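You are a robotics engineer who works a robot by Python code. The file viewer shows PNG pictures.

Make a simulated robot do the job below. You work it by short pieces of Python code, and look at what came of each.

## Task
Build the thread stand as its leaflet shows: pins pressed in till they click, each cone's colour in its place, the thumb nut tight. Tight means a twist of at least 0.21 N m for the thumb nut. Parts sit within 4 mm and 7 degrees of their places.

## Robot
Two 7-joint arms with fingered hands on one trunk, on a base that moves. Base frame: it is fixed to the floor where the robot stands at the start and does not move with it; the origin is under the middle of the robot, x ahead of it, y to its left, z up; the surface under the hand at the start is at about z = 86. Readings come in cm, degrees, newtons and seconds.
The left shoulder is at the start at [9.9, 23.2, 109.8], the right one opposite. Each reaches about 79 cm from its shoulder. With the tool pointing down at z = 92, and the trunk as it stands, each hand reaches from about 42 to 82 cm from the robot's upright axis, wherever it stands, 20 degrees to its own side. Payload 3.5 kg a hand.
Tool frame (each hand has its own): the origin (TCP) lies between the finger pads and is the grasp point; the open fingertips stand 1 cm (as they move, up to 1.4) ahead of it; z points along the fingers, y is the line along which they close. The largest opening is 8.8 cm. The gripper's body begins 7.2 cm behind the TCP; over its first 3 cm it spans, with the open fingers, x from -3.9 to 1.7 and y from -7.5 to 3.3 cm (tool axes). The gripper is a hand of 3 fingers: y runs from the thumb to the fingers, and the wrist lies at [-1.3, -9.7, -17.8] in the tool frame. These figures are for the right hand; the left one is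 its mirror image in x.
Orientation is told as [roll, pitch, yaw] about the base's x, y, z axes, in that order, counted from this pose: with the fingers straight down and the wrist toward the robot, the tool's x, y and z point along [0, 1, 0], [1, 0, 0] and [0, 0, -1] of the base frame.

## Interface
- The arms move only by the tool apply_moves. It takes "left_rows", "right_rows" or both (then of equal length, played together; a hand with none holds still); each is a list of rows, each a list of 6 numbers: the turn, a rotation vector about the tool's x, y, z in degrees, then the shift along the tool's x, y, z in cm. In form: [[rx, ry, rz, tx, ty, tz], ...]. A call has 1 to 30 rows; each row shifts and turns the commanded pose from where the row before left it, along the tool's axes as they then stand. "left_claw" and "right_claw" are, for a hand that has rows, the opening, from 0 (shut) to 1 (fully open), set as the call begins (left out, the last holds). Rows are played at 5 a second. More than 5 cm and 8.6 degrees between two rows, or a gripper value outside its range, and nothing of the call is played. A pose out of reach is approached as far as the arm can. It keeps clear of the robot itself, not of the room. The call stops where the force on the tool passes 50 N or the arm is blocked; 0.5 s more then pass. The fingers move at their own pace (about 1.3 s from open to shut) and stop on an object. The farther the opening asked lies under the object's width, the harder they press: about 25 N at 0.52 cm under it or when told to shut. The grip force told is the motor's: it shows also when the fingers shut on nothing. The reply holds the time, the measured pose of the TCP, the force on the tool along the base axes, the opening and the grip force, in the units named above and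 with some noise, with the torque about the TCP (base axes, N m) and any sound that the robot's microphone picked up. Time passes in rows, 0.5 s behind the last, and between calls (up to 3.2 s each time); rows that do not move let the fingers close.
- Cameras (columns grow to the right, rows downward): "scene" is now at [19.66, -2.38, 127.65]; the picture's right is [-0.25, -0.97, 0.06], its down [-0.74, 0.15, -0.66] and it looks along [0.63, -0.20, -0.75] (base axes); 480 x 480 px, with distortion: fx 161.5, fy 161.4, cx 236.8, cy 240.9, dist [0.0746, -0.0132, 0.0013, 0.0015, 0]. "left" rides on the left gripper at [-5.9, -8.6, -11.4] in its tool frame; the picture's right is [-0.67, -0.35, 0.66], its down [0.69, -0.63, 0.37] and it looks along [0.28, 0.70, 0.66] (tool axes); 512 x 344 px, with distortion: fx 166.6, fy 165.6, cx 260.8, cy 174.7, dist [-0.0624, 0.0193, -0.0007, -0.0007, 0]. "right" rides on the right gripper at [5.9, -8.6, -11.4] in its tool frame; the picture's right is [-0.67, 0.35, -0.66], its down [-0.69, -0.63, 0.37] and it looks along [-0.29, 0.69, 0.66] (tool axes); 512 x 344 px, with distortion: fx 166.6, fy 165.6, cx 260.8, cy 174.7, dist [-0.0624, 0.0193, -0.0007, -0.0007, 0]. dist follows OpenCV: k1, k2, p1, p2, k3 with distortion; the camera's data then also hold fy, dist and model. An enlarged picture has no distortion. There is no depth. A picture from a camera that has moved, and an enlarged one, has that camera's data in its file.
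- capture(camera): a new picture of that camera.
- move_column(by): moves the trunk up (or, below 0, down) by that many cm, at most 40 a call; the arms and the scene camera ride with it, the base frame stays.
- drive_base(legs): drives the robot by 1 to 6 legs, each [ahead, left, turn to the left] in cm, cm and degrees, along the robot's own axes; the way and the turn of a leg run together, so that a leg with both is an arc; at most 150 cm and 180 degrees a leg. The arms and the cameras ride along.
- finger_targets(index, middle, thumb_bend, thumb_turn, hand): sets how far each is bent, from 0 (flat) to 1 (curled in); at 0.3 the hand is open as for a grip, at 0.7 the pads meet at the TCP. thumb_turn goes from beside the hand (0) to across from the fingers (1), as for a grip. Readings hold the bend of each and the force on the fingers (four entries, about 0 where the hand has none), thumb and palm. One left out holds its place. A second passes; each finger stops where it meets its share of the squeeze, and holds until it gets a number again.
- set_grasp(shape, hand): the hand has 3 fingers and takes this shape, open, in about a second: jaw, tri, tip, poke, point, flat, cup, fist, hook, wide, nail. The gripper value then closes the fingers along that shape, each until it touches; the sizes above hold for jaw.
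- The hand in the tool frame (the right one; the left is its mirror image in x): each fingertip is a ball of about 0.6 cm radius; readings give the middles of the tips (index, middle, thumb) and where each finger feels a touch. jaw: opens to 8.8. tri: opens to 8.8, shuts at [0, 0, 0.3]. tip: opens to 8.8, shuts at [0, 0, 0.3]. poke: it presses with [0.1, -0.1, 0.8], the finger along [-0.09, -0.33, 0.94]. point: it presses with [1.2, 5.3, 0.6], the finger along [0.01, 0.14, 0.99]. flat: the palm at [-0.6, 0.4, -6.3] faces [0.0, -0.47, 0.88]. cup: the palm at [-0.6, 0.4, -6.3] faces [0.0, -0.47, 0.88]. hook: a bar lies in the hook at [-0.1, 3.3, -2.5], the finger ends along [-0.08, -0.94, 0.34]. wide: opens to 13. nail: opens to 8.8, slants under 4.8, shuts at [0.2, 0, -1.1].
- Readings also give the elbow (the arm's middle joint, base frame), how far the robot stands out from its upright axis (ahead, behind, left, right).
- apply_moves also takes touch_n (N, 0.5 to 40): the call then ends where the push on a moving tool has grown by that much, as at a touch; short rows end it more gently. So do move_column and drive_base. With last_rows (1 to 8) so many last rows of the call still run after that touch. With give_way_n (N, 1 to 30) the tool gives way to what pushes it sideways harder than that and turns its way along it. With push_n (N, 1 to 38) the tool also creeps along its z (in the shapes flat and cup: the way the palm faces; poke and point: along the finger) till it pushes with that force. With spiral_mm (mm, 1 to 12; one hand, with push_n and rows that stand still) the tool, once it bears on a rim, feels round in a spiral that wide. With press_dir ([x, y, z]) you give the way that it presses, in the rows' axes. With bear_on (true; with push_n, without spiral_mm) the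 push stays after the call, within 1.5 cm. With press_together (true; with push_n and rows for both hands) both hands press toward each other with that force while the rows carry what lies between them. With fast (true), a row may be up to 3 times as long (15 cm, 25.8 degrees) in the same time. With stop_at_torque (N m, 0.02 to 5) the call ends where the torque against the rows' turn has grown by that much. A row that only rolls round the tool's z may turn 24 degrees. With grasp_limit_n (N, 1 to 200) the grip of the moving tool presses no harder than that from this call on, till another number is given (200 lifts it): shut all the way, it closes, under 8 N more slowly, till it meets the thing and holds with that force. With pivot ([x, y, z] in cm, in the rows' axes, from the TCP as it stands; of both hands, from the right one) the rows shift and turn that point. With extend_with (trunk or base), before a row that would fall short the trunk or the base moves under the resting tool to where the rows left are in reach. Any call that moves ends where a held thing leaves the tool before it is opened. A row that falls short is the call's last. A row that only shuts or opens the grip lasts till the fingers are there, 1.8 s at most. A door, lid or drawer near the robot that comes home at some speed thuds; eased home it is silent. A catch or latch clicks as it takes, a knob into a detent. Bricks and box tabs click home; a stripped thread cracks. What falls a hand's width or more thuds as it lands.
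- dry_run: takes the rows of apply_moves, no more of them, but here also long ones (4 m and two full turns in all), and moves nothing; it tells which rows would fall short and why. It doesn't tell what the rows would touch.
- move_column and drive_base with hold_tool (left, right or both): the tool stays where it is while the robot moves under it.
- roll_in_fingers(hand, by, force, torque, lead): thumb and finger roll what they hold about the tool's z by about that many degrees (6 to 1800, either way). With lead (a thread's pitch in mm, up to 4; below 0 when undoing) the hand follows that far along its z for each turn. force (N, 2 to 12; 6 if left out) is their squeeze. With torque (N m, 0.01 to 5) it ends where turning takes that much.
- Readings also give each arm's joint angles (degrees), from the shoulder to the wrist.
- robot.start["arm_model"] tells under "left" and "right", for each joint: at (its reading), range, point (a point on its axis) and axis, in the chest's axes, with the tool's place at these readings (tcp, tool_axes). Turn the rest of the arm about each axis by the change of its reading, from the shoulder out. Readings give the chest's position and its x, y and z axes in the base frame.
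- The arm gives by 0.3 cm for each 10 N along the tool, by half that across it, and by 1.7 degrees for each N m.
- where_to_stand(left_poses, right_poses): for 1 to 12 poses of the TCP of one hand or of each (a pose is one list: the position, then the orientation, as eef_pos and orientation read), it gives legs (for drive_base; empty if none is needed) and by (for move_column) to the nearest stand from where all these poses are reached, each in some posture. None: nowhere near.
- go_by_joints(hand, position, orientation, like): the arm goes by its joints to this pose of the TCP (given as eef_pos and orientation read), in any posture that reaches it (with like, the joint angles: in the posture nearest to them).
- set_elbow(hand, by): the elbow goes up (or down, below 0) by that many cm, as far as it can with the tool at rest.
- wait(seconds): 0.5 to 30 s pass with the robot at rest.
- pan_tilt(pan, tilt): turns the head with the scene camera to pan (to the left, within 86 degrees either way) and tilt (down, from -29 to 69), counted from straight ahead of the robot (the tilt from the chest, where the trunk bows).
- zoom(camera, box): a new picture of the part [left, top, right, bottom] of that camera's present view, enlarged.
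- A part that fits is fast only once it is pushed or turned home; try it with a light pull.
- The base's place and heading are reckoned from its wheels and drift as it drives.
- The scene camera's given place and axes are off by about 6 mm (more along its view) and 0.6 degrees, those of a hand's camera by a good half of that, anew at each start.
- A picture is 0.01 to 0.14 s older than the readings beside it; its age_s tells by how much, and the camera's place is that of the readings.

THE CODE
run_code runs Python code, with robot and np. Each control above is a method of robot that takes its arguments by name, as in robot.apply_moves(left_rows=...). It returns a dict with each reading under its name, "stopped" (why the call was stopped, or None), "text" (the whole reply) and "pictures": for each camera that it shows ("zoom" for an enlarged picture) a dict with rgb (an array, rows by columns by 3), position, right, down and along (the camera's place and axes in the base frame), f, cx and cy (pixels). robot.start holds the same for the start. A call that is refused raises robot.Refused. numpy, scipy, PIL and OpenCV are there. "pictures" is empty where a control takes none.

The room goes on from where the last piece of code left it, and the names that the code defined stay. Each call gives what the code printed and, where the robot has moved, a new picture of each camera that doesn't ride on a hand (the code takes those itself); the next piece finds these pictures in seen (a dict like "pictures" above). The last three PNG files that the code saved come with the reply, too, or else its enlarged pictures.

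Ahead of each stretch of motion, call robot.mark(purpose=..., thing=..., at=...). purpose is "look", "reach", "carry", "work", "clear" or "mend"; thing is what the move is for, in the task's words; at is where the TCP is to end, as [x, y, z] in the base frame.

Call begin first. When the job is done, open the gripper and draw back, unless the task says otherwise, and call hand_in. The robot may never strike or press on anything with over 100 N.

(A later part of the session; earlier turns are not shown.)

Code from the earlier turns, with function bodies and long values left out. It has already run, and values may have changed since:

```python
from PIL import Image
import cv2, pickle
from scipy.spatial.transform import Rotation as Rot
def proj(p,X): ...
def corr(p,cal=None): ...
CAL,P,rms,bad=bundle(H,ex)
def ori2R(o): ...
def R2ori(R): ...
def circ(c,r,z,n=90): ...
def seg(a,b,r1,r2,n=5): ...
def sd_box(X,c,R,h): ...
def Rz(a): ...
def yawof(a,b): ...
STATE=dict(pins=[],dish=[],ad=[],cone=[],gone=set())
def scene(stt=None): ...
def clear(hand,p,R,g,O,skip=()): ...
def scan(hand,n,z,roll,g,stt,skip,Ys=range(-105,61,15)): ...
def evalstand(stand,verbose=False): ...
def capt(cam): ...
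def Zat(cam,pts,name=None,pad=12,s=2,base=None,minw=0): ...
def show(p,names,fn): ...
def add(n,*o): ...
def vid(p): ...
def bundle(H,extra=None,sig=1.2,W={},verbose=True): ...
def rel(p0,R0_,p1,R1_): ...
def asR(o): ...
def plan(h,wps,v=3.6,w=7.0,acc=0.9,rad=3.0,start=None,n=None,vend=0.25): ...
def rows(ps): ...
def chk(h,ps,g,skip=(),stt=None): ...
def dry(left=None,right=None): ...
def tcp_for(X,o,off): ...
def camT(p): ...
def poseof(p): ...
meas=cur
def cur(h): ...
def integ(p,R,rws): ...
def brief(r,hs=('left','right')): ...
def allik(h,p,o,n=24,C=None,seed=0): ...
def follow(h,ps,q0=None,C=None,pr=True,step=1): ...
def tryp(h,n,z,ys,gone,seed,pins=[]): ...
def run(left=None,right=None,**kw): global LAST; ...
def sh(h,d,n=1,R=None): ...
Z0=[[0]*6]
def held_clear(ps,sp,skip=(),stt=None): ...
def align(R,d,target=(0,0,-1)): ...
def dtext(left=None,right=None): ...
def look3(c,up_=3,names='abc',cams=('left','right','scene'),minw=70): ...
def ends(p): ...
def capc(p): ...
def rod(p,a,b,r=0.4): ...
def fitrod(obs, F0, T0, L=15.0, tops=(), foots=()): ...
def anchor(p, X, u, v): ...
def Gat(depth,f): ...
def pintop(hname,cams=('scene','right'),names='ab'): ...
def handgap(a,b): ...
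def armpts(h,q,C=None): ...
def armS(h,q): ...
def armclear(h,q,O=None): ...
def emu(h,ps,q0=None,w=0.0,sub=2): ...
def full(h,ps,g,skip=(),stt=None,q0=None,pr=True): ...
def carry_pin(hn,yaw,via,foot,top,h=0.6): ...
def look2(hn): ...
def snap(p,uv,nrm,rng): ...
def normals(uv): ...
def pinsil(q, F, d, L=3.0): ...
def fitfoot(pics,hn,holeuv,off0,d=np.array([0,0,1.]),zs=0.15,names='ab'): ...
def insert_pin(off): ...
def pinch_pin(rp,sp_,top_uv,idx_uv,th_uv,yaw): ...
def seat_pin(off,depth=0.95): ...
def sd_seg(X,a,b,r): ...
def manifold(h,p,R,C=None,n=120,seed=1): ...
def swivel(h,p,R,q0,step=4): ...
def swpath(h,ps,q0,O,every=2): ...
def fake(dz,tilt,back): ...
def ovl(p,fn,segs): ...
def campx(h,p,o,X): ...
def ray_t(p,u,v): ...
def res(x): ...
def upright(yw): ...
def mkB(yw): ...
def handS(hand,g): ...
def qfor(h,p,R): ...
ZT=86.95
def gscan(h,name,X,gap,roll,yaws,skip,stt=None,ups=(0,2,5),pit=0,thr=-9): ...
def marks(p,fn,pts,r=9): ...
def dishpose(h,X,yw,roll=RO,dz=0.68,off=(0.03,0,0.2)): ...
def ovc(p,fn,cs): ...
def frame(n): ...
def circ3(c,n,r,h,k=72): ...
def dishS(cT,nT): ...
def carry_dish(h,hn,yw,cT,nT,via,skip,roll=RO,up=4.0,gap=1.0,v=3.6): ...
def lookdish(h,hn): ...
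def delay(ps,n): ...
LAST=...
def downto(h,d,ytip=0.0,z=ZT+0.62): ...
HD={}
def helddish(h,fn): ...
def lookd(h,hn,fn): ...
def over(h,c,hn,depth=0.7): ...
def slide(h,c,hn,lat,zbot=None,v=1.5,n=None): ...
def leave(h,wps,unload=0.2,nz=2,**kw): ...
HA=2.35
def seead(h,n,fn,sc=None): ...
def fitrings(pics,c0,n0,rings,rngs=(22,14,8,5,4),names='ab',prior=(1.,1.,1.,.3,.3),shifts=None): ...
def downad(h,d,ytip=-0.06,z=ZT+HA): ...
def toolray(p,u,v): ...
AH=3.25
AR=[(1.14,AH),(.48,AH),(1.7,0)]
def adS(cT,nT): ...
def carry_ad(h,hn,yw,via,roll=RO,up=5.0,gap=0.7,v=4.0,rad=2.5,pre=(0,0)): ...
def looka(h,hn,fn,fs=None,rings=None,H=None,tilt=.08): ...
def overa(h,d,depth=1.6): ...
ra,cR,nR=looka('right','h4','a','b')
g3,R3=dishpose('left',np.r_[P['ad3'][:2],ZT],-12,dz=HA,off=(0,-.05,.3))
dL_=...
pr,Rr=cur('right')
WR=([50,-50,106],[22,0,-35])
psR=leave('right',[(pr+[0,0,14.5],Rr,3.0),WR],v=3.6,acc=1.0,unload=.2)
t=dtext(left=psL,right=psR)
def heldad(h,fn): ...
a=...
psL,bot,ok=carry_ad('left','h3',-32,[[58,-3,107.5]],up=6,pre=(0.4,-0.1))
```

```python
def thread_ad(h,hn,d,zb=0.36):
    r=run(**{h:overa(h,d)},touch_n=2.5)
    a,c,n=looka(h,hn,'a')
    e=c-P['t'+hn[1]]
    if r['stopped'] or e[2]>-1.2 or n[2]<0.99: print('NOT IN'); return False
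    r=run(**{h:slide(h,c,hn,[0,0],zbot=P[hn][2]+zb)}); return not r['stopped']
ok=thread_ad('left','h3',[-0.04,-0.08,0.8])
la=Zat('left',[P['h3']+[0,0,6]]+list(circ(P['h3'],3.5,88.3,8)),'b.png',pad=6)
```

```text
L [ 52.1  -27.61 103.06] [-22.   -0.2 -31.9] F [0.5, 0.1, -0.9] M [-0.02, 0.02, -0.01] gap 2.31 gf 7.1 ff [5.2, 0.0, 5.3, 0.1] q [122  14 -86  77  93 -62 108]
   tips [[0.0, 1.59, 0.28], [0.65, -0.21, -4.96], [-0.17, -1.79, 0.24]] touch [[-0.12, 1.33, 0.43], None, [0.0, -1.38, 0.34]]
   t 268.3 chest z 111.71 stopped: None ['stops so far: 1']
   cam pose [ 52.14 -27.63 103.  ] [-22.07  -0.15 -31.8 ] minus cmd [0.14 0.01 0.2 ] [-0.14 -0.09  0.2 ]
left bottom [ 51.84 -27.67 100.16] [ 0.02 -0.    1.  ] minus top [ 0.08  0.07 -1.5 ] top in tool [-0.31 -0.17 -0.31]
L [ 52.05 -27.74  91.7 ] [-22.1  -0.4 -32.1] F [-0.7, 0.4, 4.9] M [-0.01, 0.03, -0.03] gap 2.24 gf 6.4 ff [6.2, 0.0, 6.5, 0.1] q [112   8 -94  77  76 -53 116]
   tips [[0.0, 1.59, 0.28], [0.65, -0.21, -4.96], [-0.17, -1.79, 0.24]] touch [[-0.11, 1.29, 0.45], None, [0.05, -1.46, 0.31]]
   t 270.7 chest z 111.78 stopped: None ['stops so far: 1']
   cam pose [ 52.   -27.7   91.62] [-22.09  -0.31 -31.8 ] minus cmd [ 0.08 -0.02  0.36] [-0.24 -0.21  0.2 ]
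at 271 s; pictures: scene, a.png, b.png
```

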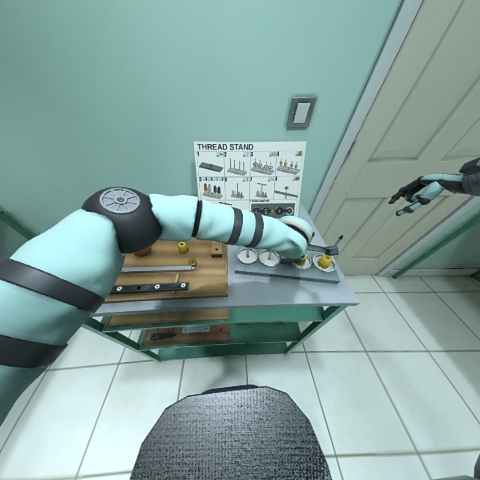

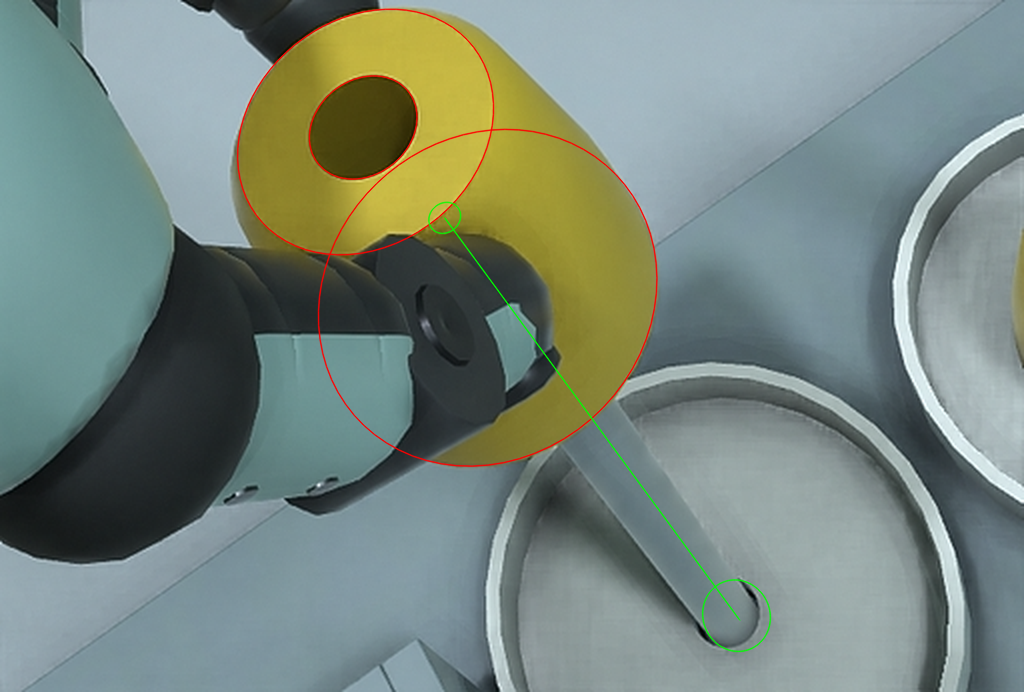

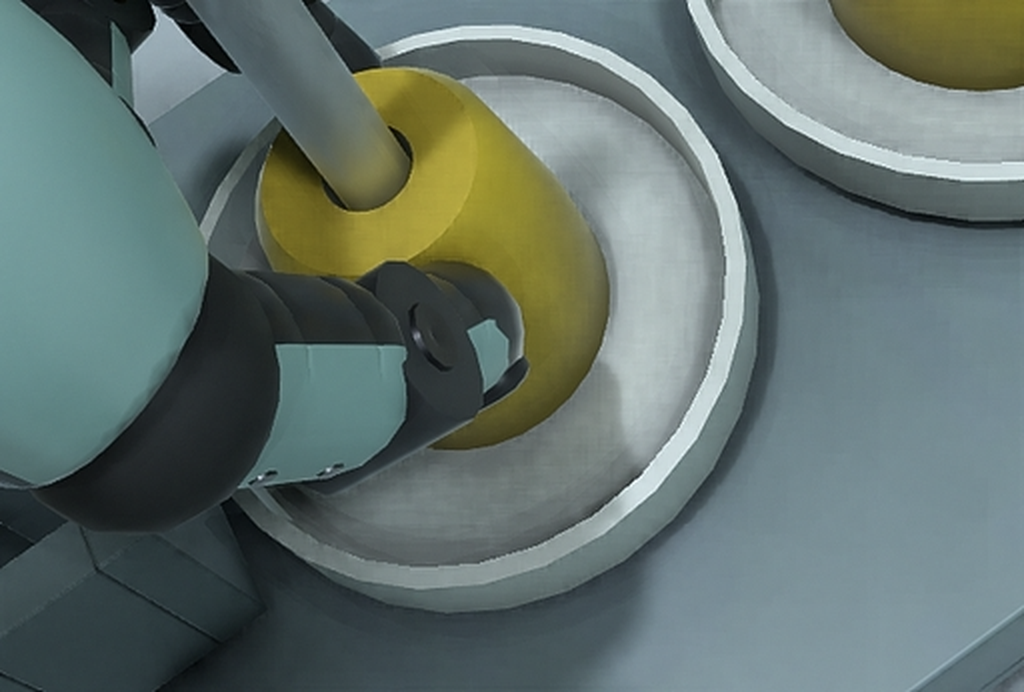

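```python
STATE['ad']=['h3','h4']
pl,Rl=cur('left')
g2,R2=dishpose('left',np.r_[P['ad2'][:2],ZT],0,dz=HA,off=(0,-.05,.3))
psL=leave('left',[(pl+[0,0,14.5],Rl,2.2),([60,-6,106],[-22,0,-15],10),(g2+[-1.5,-1,11],R2,6),(g2+[0,0,3],R2)],v=4.6,acc=1.3,unload=.2)
sk=('ad2','ad@h3','dish@h3'); a=full('left',psL+[(g2,R2)],4.0,skip=sk); print([clear('left',p,R,4.0,scene(),sk)[0] for p,R in psL]); t=dtext(left=psL); print(t)
if 'every row' in t and a['hand']>.4:
    robot.mark(purpose='reach',thing='adaptor',at=list(g2))
    r=run(left=psL,left_claw=0.46)
    dL_=seead('left','ad2','b')
    if np.linalg.norm(dL_[:2])<0.8 and not r['stopped']:
        r=run(left=downad('left',dL_,z=ZT+HA-0.15))
        r=run(left=Z0,left_claw=0.15,grasp_limit_n=7)
        a=heldad('left','a'); STATE['gone'].add('ad2')
        psL,bot,ok=carry_ad('left','h2',-10,[[63,-3,107.5]],up=8)
```

```text
left rows 22 hand ((0.9, 'pin@h3', 14), 0) arm ((2.5, 'pin@h2'), 0) joint margin (27, 4, 16) ikerr 0.0 end q [ 100   65 -101  113   60  -57  132]
[0.9, 0.9, 0.9, 0.9, 0.9, 0.9, 1.4, 2.6, 3.7, 5.0, 3.7, 3.7, 3.2, 4.1, 7.1, 9.9, 7.9, 6.5, 4.7, 3.6, 3.2, 3.1]
every row is in reach
L [70.68  7.48 92.85] [-22.   -0.3  -0.1] F [-0.9, 0.4, 0.1] M [-0.05, 0.02, 0.01] gap 4.0 gf 0.1 ff [0.0, 0.0, 0.0, 0.1] q [ 104   67 -100  115   66  -59  130]
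   tips [[0.04, 2.57, 0.25], [0.81, -0.46, -4.03], [-0.04, -2.62, 0.2]] touch None
   t 275.4 chest z 111.37 stopped: None ['stops so far: 1']
   cam pose [70.79  7.5  92.75] [-21.96  -0.3   -0.08] minus cmd [0.02 0.01 0.17] [ 0.04 -0.3  -0.08]
ad2 [ 0.04 -0.06  0.  ] [-0. -0.  1.]
L [70.75  7.46 89.77] [-22.   -0.3  -0.1] F [0.3, 0.0, 0.2] M [0.0, -0.01, 0.03] gap 4.0 gf 0.1 ff [0.1, 0.1, 0.0, 0.0] q [ 100   65 -100  114   60  -58  132]
   tips [[0.04, 2.57, 0.25], [0.81, -0.46, -4.03], [-0.04, -2.62, 0.2]] touch None
   t 277.1 chest z 111.37 stopped: None ['stops so far: 1']
   cam pose [70.81  7.44 89.49] [-21.94  -0.27  -0.01] minus cmd [0.03 0.03 0.06] [ 0.06 -0.27 -0.01]
L [70.74  7.46 89.78] [-22.   -0.3  -0.1] F [-0.14, 0.11, 0.2] M [-0.04, 0.02, -0.04] gap 2.34 gf 7.2 ff [5.5, 0.0, 5.4, 0.0] q [ 100   65 -100  114   60  -58  132]
   tips [[0.0, 1.57, 0.36], [0.76, -0.33, -4.39], [-0.05, -1.76, 0.2]] touch [[-0.09, 1.31, 0.39], None, [0.04, -1.39, 0.32]]
   t 278.2 chest z 111.37 stopped: None ['stops so far: 1']
   cam pose [70.8   7.43 89.5 ] [-21.93  -0.28  -0.02] minus cmd [0.02 0.02 0.08] [ 0.07 -0.28 -0.02]
top in tool by height [-0.35 -0.29 -0.61] by pinch [-0.21 -0.09 -0.37]
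left [70.61  7.36 90.06] [-0. -0.  1.] (array([ 0.94, -0.2 ,  2.52]), array([-0.38,  0.  , -0.93]))
left rows 17 hand ((2.4, 'pin@h2', 24), 17) arm ((7.6, 'orange'), 0) joint margin (28, 4, 6) ikerr 0.0 end q [130  26 -93  93  96 -73 137]
[4.3, 4.3, 4.4, 5.0, 5.3, 5.8, 6.1, 6.7, 8.6, 8.6, 5.4, 2.8, 2.3, 2.9, 2.2, 1.8, 0.9, 0.2]
down [2.4, 0.9, 0.7, 0.6, 0.7, 0.7, 0.7, 0.7] open (0.8, 'pin@h2', 14)
every row is in reach
at 278 s; pictures: scene, b.png, a.png
```

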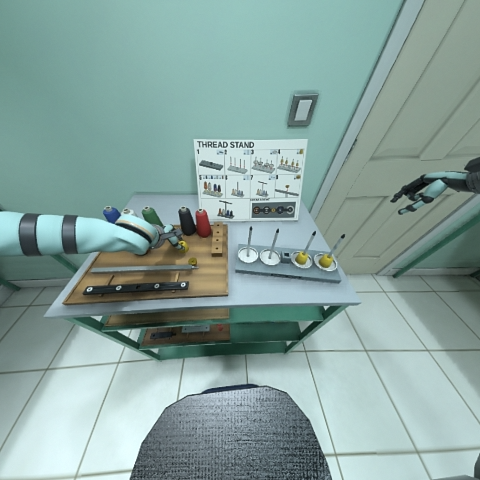

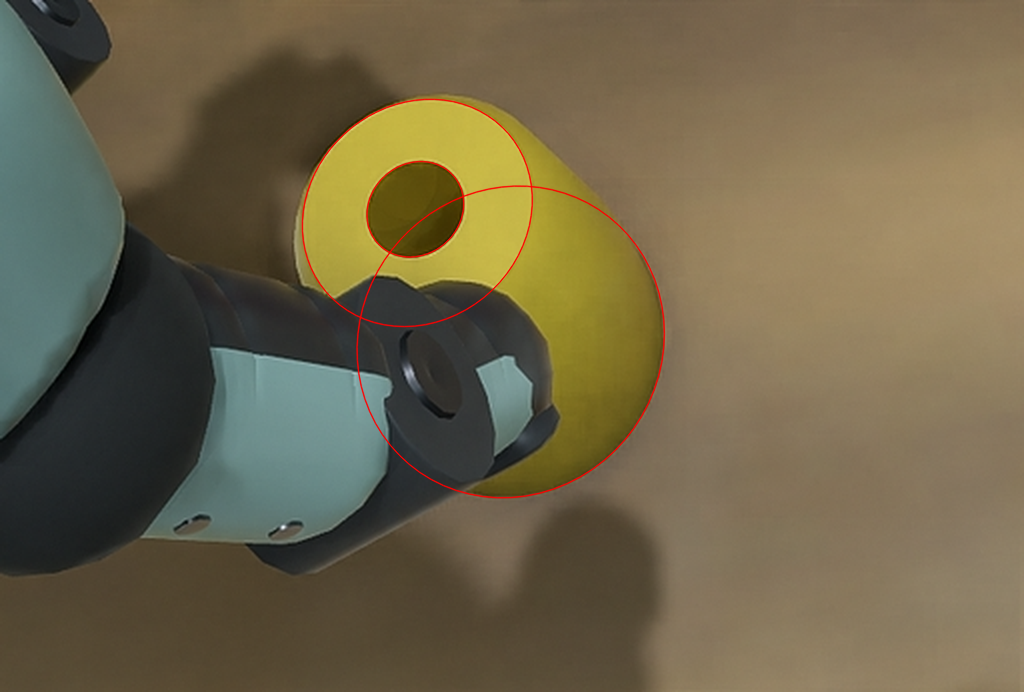

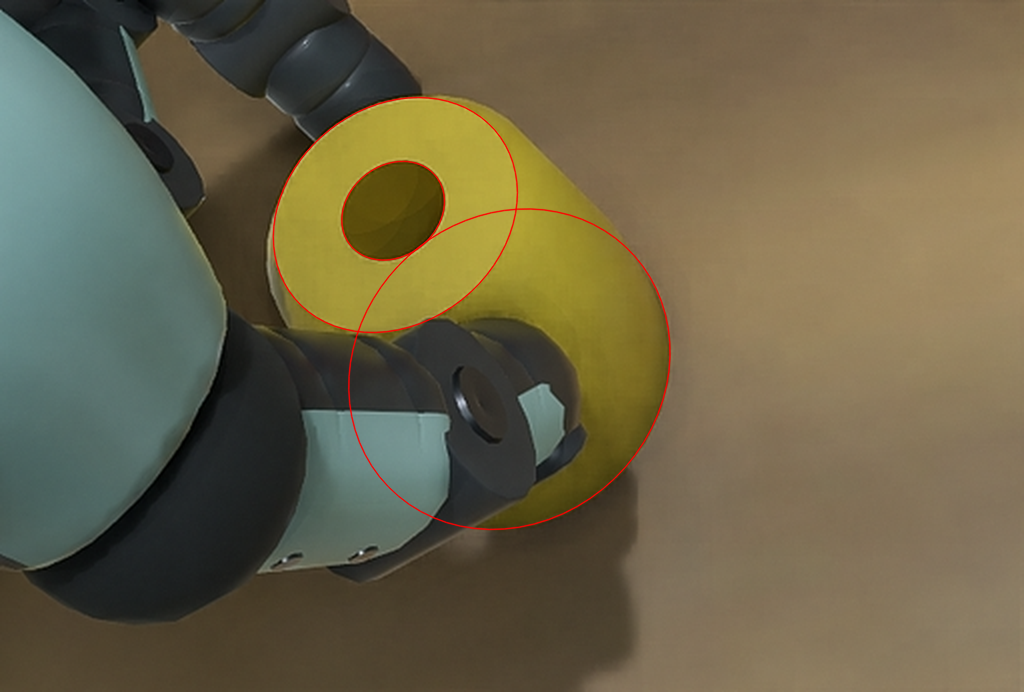

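```python
if ok:
    robot.mark(purpose='carry',thing='adaptor',at=list(bot)); r=run(left=psL); la,cL,nL=looka('left','h2','a','b')
```

```text
L [ 56.29 -19.1  105.39] [-21.9  -0.1 -10. ] F [0.4, 0.7, -0.9] M [0.0, -0.03, 0.0] gap 2.23 gf 6.7 ff [5.4, 0.0, 5.6, 0.1] q [130  27 -93  94  97 -72 137]
   tips [[0.0, 1.57, 0.36], [0.71, -0.21, -4.89], [-0.05, -1.76, 0.2]] touch [[-0.11, 1.3, 0.41], None, [0.03, -1.42, 0.27]]
   t 282.0 chest z 111.45 stopped: None ['stops so far: 1']
   cam pose [ 56.4  -19.05 105.15] [-21.83   0.01  -9.99] minus cmd [0.11 0.03 0.1 ] [ 0.17 -0.02  0.01]
left bottom [ 56.15 -19.09 102.46] [ 0.01 -0.    1.  ] minus top [0.07 0.03 0.8 ] top in tool [-0.29 -0.21 -0.49]
at 282 s; pictures: scene, a.png, b.png
```

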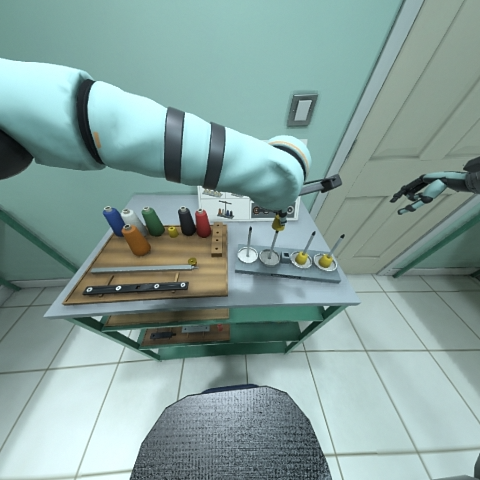

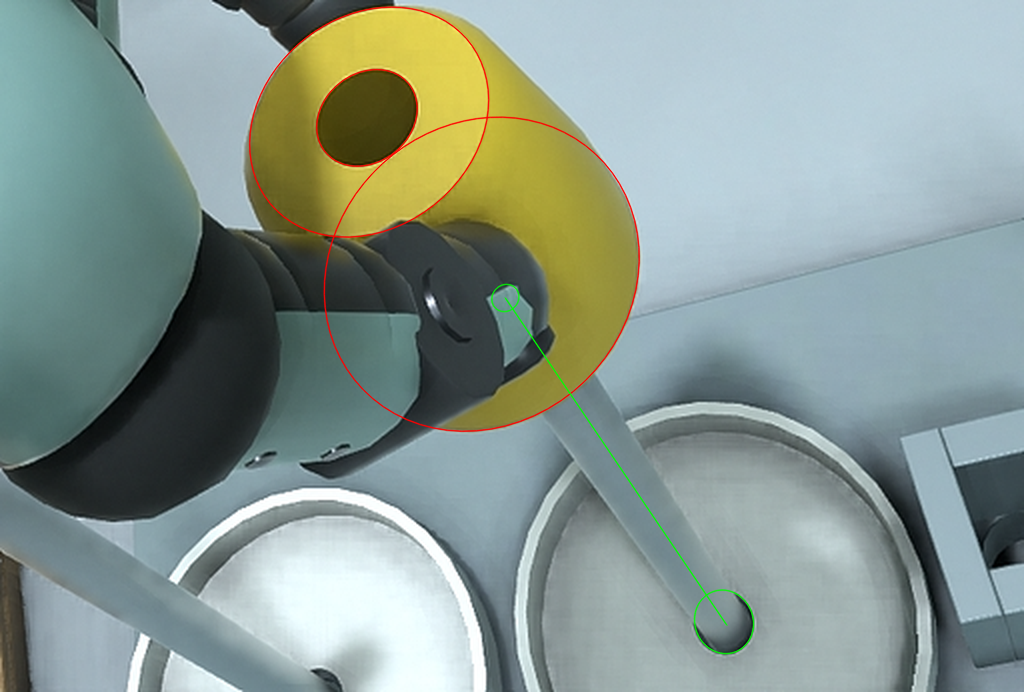

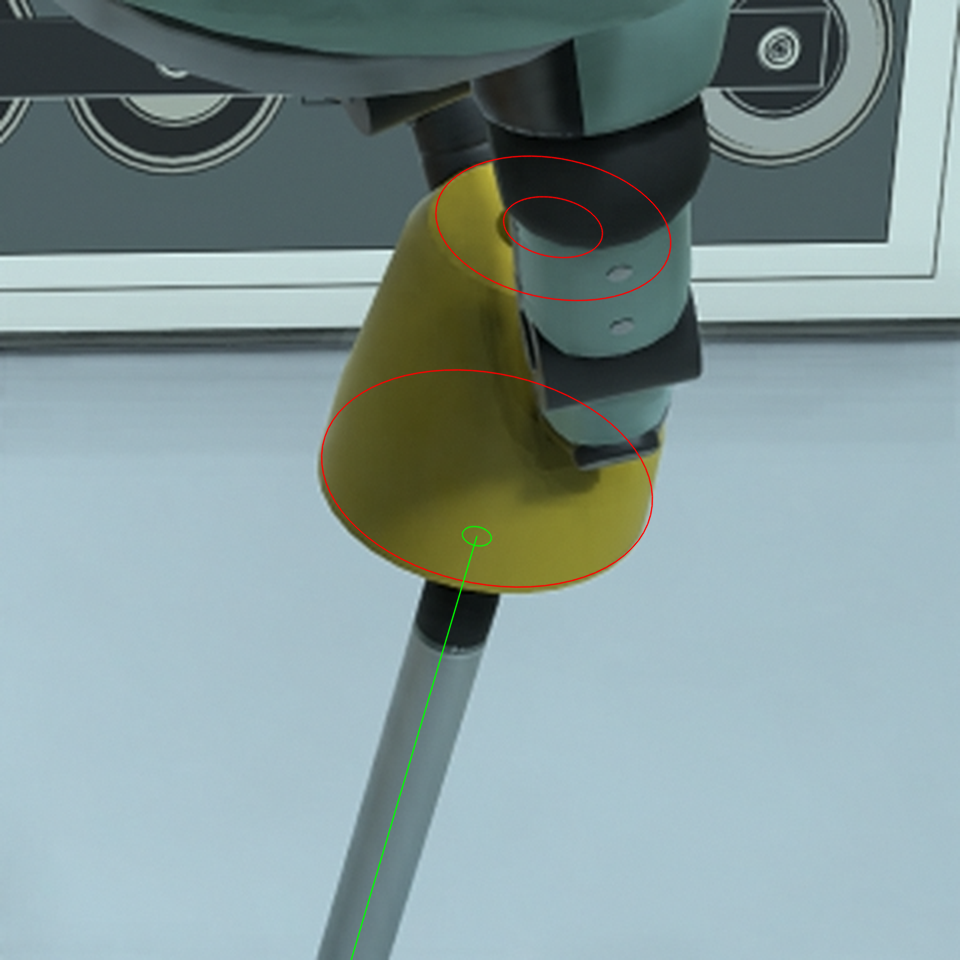

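```python
ok=thread_ad('left','h2',[0.05,0.05,0.8],zb=0.48)
la=Zat('left',[P['h2']+[0,0,6]]+list(circ(P['h2'],3.5,88.3,8)),'b.png',pad=6)
STATE['ad']=['h2','h3','h4']
O=scene(); res=[]
for roll in (-8,-4,0,4,8,12):
    for pit in (0,-5,-10):
        for yw in range(-45,5,5):
            R=ori2R([-roll,pit,yw]); g=tcp_for(np.r_[P['ad1'][:2],ZT+2.4],R,[0,-.05,.3])
            c=min(clear('left',g+[0,0,z],R,3.7,O,('ad1',)) for z in (0,1,2,3,5,7,9)); res.append((c[0],roll,pit,yw,c[1],c[2]))
res.sort(reverse=True); print(res[:14]); print([max(x for x in res if x[1]==k and x[2]==0) for k in (-8,-4,0,4,8,12)])
```

```text
L [ 56.26 -19.01 103.03] [-22.1   0.  -10.1] F [0.2, -0.2, 0.0] M [0.0, 0.04, 0.02] gap 2.23 gf 7.2 ff [5.5, 0.0, 5.5, 0.0] q [128  26 -94  94  93 -71 139]
   tips [[0.0, 1.57, 0.36], [0.71, -0.21, -4.89], [-0.09, -1.81, 0.23]] touch [[-0.16, 1.27, 0.39], None, [-0.02, -1.43, 0.28]]
   t 283.9 chest z 111.45 stopped: None ['stops so far: 1']
   cam pose [ 56.38 -19.02 102.81] [-21.92  -0.01  -9.96] minus cmd [0.14 0.12 0.16] [ 0.08 -0.03  0.04]
left bottom [ 56.09 -19.1  100.12] [ 0.02 -0.    1.  ] minus top [ 0.01  0.02 -1.54] top in tool [-0.33 -0.2  -0.47]
L [ 56.24 -18.85  91.64] [-22.1  -0.1 -10.1] F [-0.5, 0.6, 2.0] M [-0.02, -0.01, 0.0] gap 2.24 gf 6.7 ff [5.6, 0.1, 6.3, 0.1] q [ 118   19 -101   95   76  -67  150]
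   tips [[0.0, 1.57, 0.36], [0.71, -0.21, -4.89], [0.01, -1.81, 0.24]] touch [[-0.03, 1.3, 0.41], None, [0.04, -1.42, 0.27]]
   t 286.6 chest z 111.33 stopped: None ['stops so far: 1']
   cam pose [ 56.28 -18.92  91.54] [-21.99   0.04 -10.04] minus cmd [ 0.07 -0.08  0.28] [ 0.02  0.04 -0.04]
[(1.6, 0, -10, -20, 'green', 52), (1.5, 0, -5, -20, 'green', 52), (1.5, 0, -5, -25, 'green', 53), (1.5, 0, -10, -10, 'green', 51), (1.5, 0, -10, -15, 'green', 51), (1.5, 0, -10, -25, 'green', 52), (1.5, -4, 0, 0, 'green', 51), (1.5, -4, 0, -5, 'black', 39), (1.5, -4, 0, -10, 'black', 38), (1.5, -4, -5, 0, 'black', 39), (1.5, -4, -5, -5, 'black', 38), (1.5, -4, -5, -10, 'black', 38), (1.5, -4, -10, 0, 'black', 38), (1.5, -4, -10, -5, 'black', 38)]
[(1.0, -8, 0, 0, 'black', 39), (1.5, -4, 0, 0, 'green', 51), (1.4, 0, 0, -20, 'green', 53), (0.8, 4, 0, -15, 'green', 52), (0.2, 8, 0, -15, 'green', 52), (-0.3, 12, 0, -15, 'green', 52)]
at 287 s; pictures: scene, a.png, b.png
```

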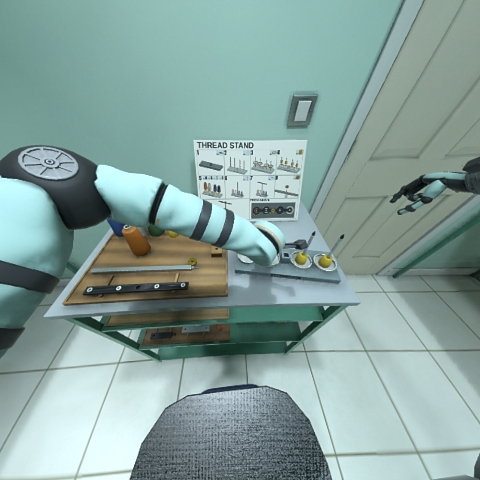

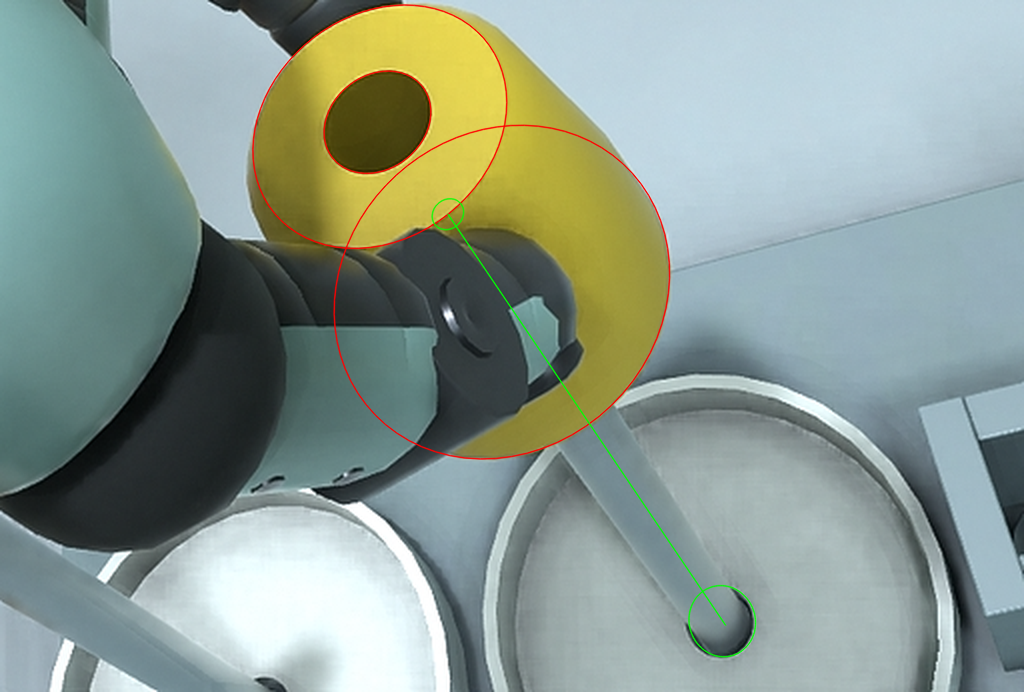

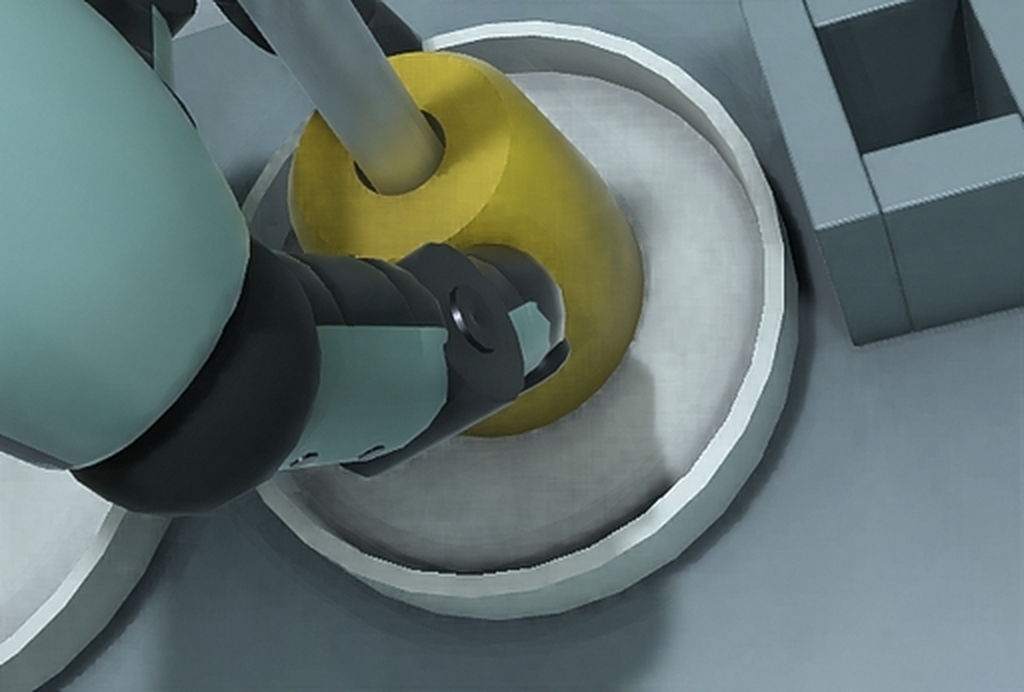

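```python
pl,Rl=cur('left')
g1,R1=dishpose('left',np.r_[P['ad1'][:2],ZT],-18,roll=0,dz=HA-.1,off=(0,-.05,.3))
psL=leave('left',[(pl+[0,0,14.5],Rl,2.2),([66,2,107],[-10,0,-15],8),(g1+[-3.2,1.0,12],R1,4),(g1+[0,0,3],R1)],v=4.4,acc=1.2,unload=.15)
sk=('ad1','ad@h2','dish@h2'); a=full('left',psL+[(g1,R1)],3.9,skip=sk); print([clear('left',p,R,3.9,scene(),sk)[0] for p,R in psL]); t=dtext(left=psL+[(g1,R1)]); print(t)
if 'every row' in t and a['hand']>.6:
    robot.mark(purpose='reach',thing='adaptor',at=list(g1))
    r=run(left=psL,left_claw=0.44)
    dL_=seead('left','ad1','b')
    lp=capt('left'); Image.fromarray(cv2.resize(lp['rgb'],None,fx=2,fy=2,interpolation=cv2.INTER_CUBIC)).save('a.png'); print(dL_)
```

```text
left rows 23 hand ((0.7, 'pin@h2', 14), 0) arm ((4.2, 'orange'), 23) joint margin (22, 7, 0) ikerr 0.0 end q [101  57 -99  88  81 -55  79]
[0.7, 0.7, 0.7, 0.7, 0.7, 0.7, 1.3, 2.1, 3.2, 4.0, 3.8, 4.4, 7.2, 10.7, 9.4, 8.2, 6.5, 4.8, 4.0, 3.1, 2.5, 2.4, 2.4]
every row is in reach
L [79.58  9.79 92.71] [ -0.1  -0.1 -17.8] F [-0.3, -0.2, 0.0] M [-0.02, 0.01, -0.05] gap 3.87 gf 0.0 ff [0.0, 0.0, 0.1, 0.0] q [103  58 -98  88  85 -57  78]
   tips [[0.01, 2.48, 0.3], [0.75, -0.34, -3.98], [0.02, -2.59, 0.21]] touch None
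   t 291.4 chest z 111.77 stopped: None ['stops so far: 1']
   cam pose [79.71  9.88 92.74] [  0.09  -0.   -17.98] minus cmd [0.13 0.12 0.24] [ 0.08 -0.03  0.02]
ad1 [ 0.05 -0.01  0.  ] [ 0. -0.  1.]
[-0.14 -0.12 -5.79]
at 291 s; pictures: scene, b.png, a.png
```

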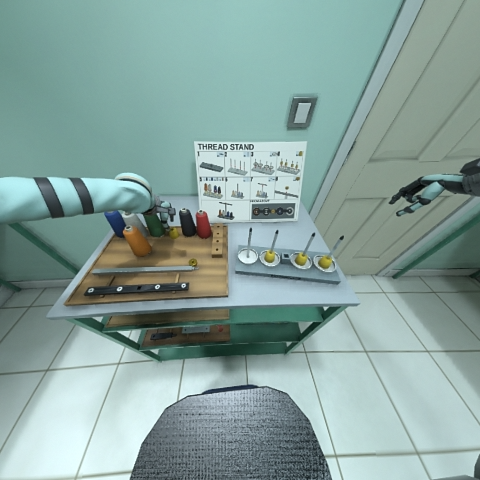

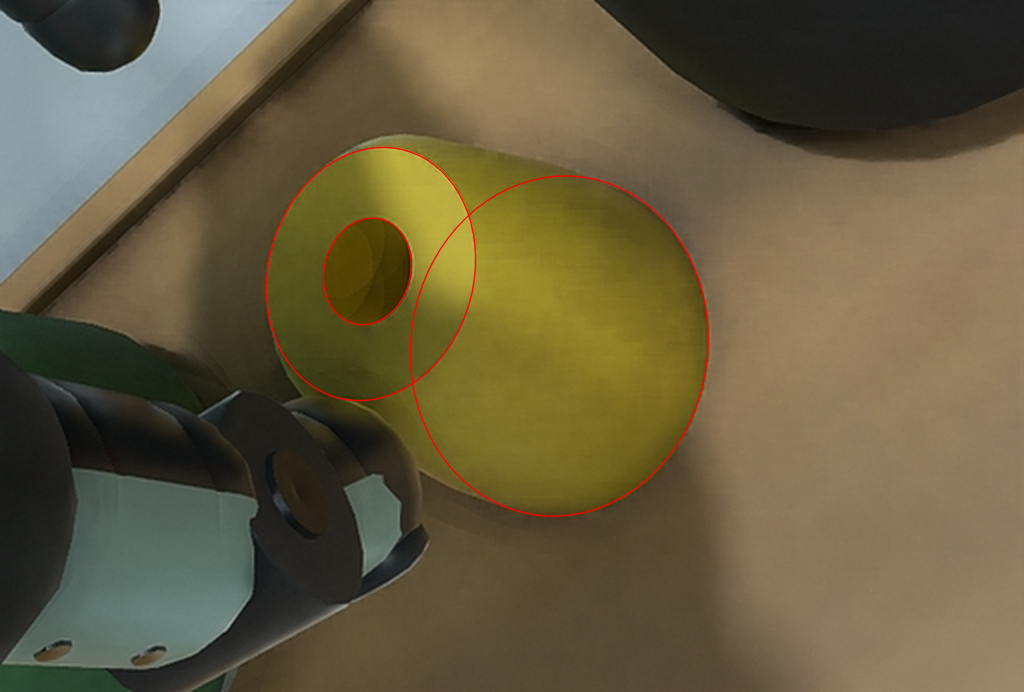

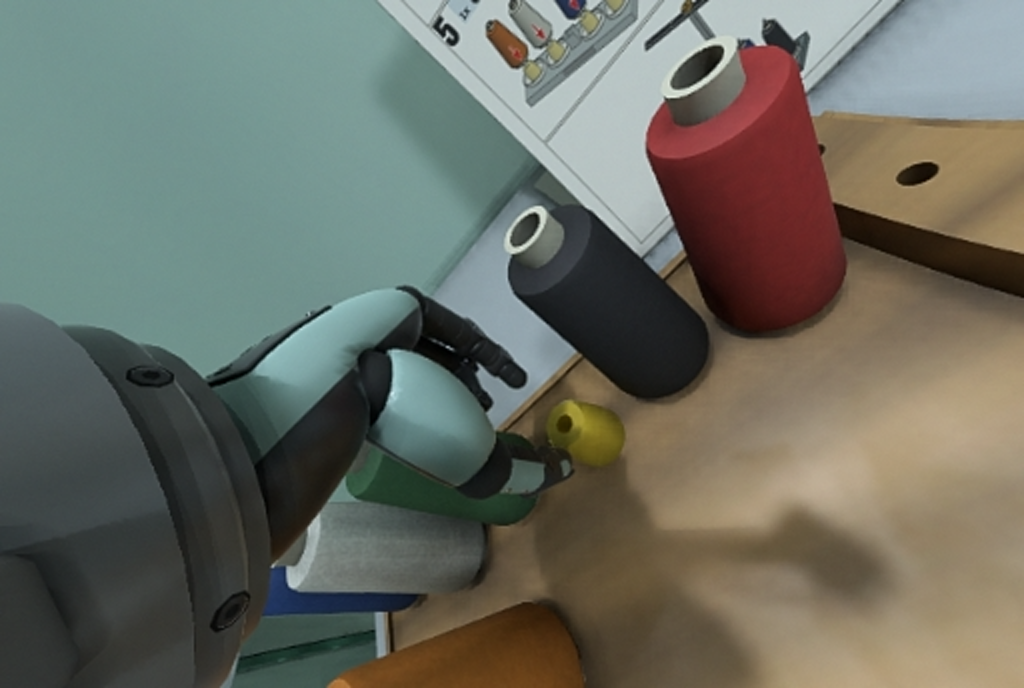

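```python
r=run(left=downad('left',dL_,z=ZT+HA-0.15),touch_n=2.5)
if not r['stopped']:
    r=run(left=Z0,left_claw=0.15,grasp_limit_n=7)
    a=heldad('left','a'); STATE['gone'].add('ad1')
    psL,bot,ok=carry_ad('left','h1',-18,[[68,3,107.5]],roll=0,up=9,pre=(-2.8,0.9),rad=4)
    print([clear('left',p,R,2.7,scene())[0] for p,R in psL])
```

```text
L [79.72  9.56 89.77] [ -0.1  -0.1 -17.8] F [-0.4, -0.1, 0.1] M [0.0, -0.03, -0.01] gap 3.87 gf 0.0 ff [0.0, 0.0, 0.0, 0.0] q [100  57 -98  88  81 -55  80]
   tips [[0.01, 2.48, 0.3], [0.75, -0.34, -3.98], [0.02, -2.59, 0.21]] touch None
   t 293.1 chest z 111.77 stopped: None ['stops so far: 1']
   cam pose [79.65  9.58 89.74] [ -0.03  -0.07 -17.85] minus cmd [ 0.15 -0.04  0.29] [-0.05 -0.05  0.15]
L [79.58  9.69 89.83] [ -0.1  -0.2 -17.8] F [-0.19, -0.18, -0.13] M [-0.01, 0.02, -0.01] gap 2.34 gf 6.7 ff [5.7, 0.0, 5.9, 0.1] q [100  57 -98  88  80 -55  80]
   tips [[-0.09, 1.56, 0.37], [0.69, -0.28, -4.38], [0.0, -1.79, 0.15]] touch [[0.02, 1.25, 0.4], None, [-0.17, -1.35, 0.33]]
   t 294.2 chest z 111.77 stopped: None ['stops so far: 1']
   cam pose [79.59  9.64 89.57] [ -0.05  -0.   -17.83] minus cmd [0.1  0.01 0.12] [-0.05  0.02  0.17]
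top in tool by height [-0.02 -0.26 -0.63] by pinch [ 0.09 -0.12 -0.44]
left [79.42  9.72 90.11] [-0.01  0.    1.  ] (array([ 0.03, -0.16,  2.72]), array([-0.  , -0.01, -1.  ]))
left rows 16 hand ((1.5, 'green', 53), 0) arm ((4.2, 'orange'), 0) joint margin (37, 1, 14) ikerr 0.0 end q [132  29 -95  92 109 -83 115]
[1.2, 1.4, 1.7, 2.2, 2.8, 3.0, 3.8, 6.2, 7.8, 9.3, 9.0, 5.6, 3.1, 2.2, 1.8, 0.9, 0.2]
down [2.5, 1.0, 0.8, -0.3, -0.4, -0.4, -0.9, -0.9] open (-0.9, 'pin@h1', 39)
every row is in reach
[1.5, 1.6, 1.9, 2.3, 2.6, 3.1, 4.2, 6.7, 8.5, 10.0, 10.5, 7.3, 5.3, 4.3, 3.9, 3.1, 2.5]
at 294 s; pictures: scene, a.png
```

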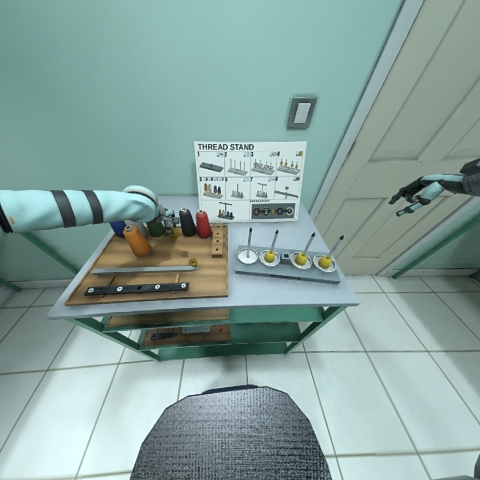

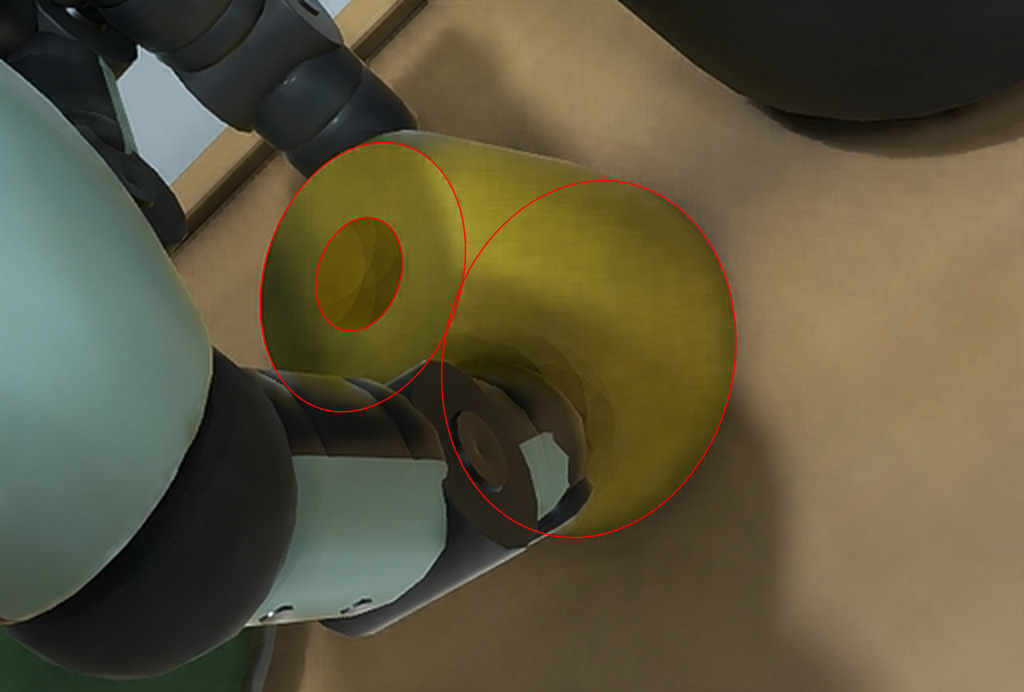

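```python
if ok:
    robot.mark(purpose='carry',thing='adaptor',at=list(bot)); r=run(left=psL); la,cL,nL=looka('left','h1','a','b')
```

```text
L [ 59.33 -12.51 105.4 ] [ -0.1  -0.2 -17.8] F [0.8, 0.2, -0.8] M [0.01, 0.02, -0.04] gap 2.44 gf 7.1 ff [6.0, 0.0, 5.9, 0.1] q [133  30 -96  92 109 -83 114]
   tips [[0.01, 1.61, 0.3], [0.7, -0.2, -4.98], [-0.18, -1.66, 0.17]] touch [[0.06, 1.31, 0.3], None, [-0.22, -1.27, 0.2]]
   t 297.8 chest z 111.45 stopped: None ['stops so far: 1']
   cam pose [ 59.48 -12.6  105.18] [  0.09  -0.25 -17.88] minus cmd [ 0.23 -0.02  0.1 ] [ 0.01 -0.27  0.12]
left bottom [ 59.3  -12.59 102.46] [0.01 0.01 1.  ] minus top [ 0.2  -0.09  0.8 ] top in tool [ 0.01 -0.14 -0.53]
at 298 s; pictures: scene, a.png, b.png
```

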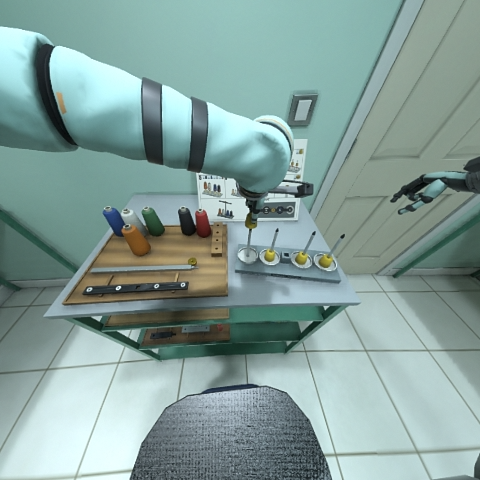

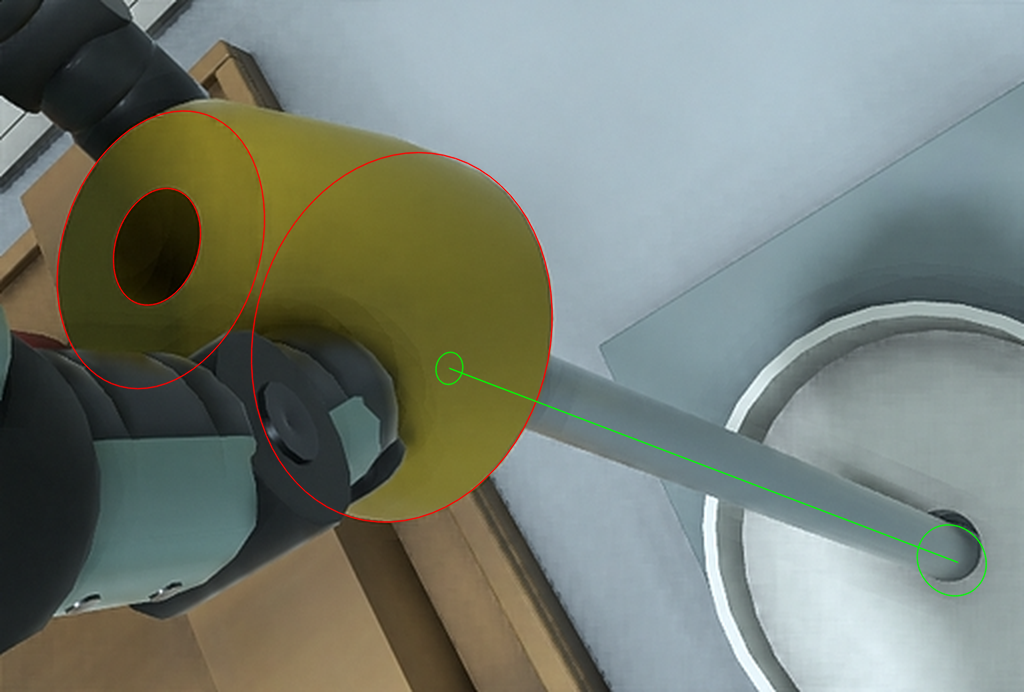

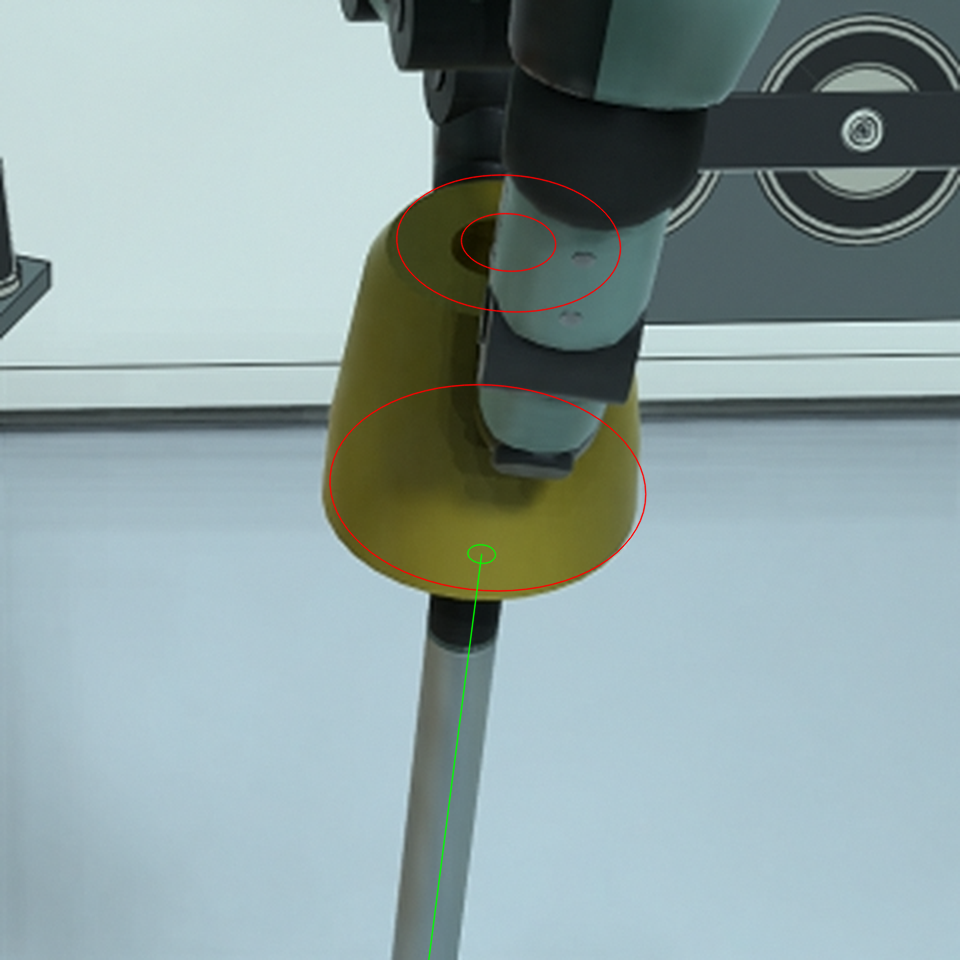

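```python
r=run(left=overa('left',[0.11,-0.04,0.8]),touch_n=2.5)
la,cL,nL=looka('left','h1','a'); e=cL-P['t1']
if not r['stopped'] and e[2]<-1.2 and nL[2]>.99:
    p0,R0_=cur('left'); pv=np.array([-0.06,-0.1,0.28]); c0=p0+R0_@pv; R1=R0_@Rot.from_euler('y',1,degrees=True).as_matrix()
    sgn=1 if R2ori(R1)[0]<R2ori(R0_)[0] else -1
    Rr_=lambda a:R0_@Rot.from_euler('y',sgn*a,degrees=True).as_matrix()
    lean=P['h1']-P['t1']; dz=cL[2]-(P['h1'][2]+0.5); at_=lambda d:c0+[lean[0]*.9*d/dz,lean[1]*.9*d/dz,-d]
    pts=[(0.7,0),(1.5,0),(2.1,2.5),(2.5,7.5),(2.9,13),(3.4,18),(4.1,21.5),(5.1,23)]
    ps=[(p0,R0_)]+[(at_(d)-Rr_(a)@pv,Rr_(a)) for d,a in pts]
    ps+=plan('left',[(at_(dz)-Rr_(23)@pv,Rr_(23))],start=ps[-1],v=1.4,acc=.6,vend=.12)[1:]
    cl=[clear('left',p,R,2.7,scene(),('dish@h1',))[0] for p,R in ps]; print(cl,R2ori(ps[-1][1]))
    if min(cl)>0.3:
        r=run(left=ps); la=Zat('left',[P['h1']+[0,0,6]]+list(circ(P['h1'],3.5,88.3,8)),'b.png',pad=6)
```

```text
L [ 59.26 -12.6  102.95] [ -0.1  -0.2 -17.8] F [0.2, 1.1, 0.0] M [-0.01, -0.04, -0.01] gap 2.38 gf 7.0 ff [5.9, 0.0, 6.0, 0.0] q [131  29 -98  94 106 -81 117]
   tips [[0.07, 1.69, 0.3], [0.7, -0.2, -4.98], [-0.13, -1.68, 0.12]] touch [[0.01, 1.34, 0.32], None, [-0.05, -1.35, 0.25]]
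   t 299.6 chest z 111.45 stopped: None ['stops so far: 1']
   cam pose [ 59.3  -12.42 102.95] [  0.01  -0.09 -17.9 ] minus cmd [0.17 0.12 0.27] [-0.02 -0.08  0.1 ]
left bottom [ 59.14 -12.35 100.23] [0.02 0.   1.  ] minus top [ 0.04  0.15 -1.43] top in tool [ 0.05 -0.13 -0.53]
[1.0, 0.9, 0.9, 0.5, 0.2, 0.2, 0.4, 0.6, 0.7, 0.7, 0.7, 0.7, 0.7, 0.7, 0.8, 0.8] [-23.  -0. -18.]
at 300 s; pictures: scene, a.png
```

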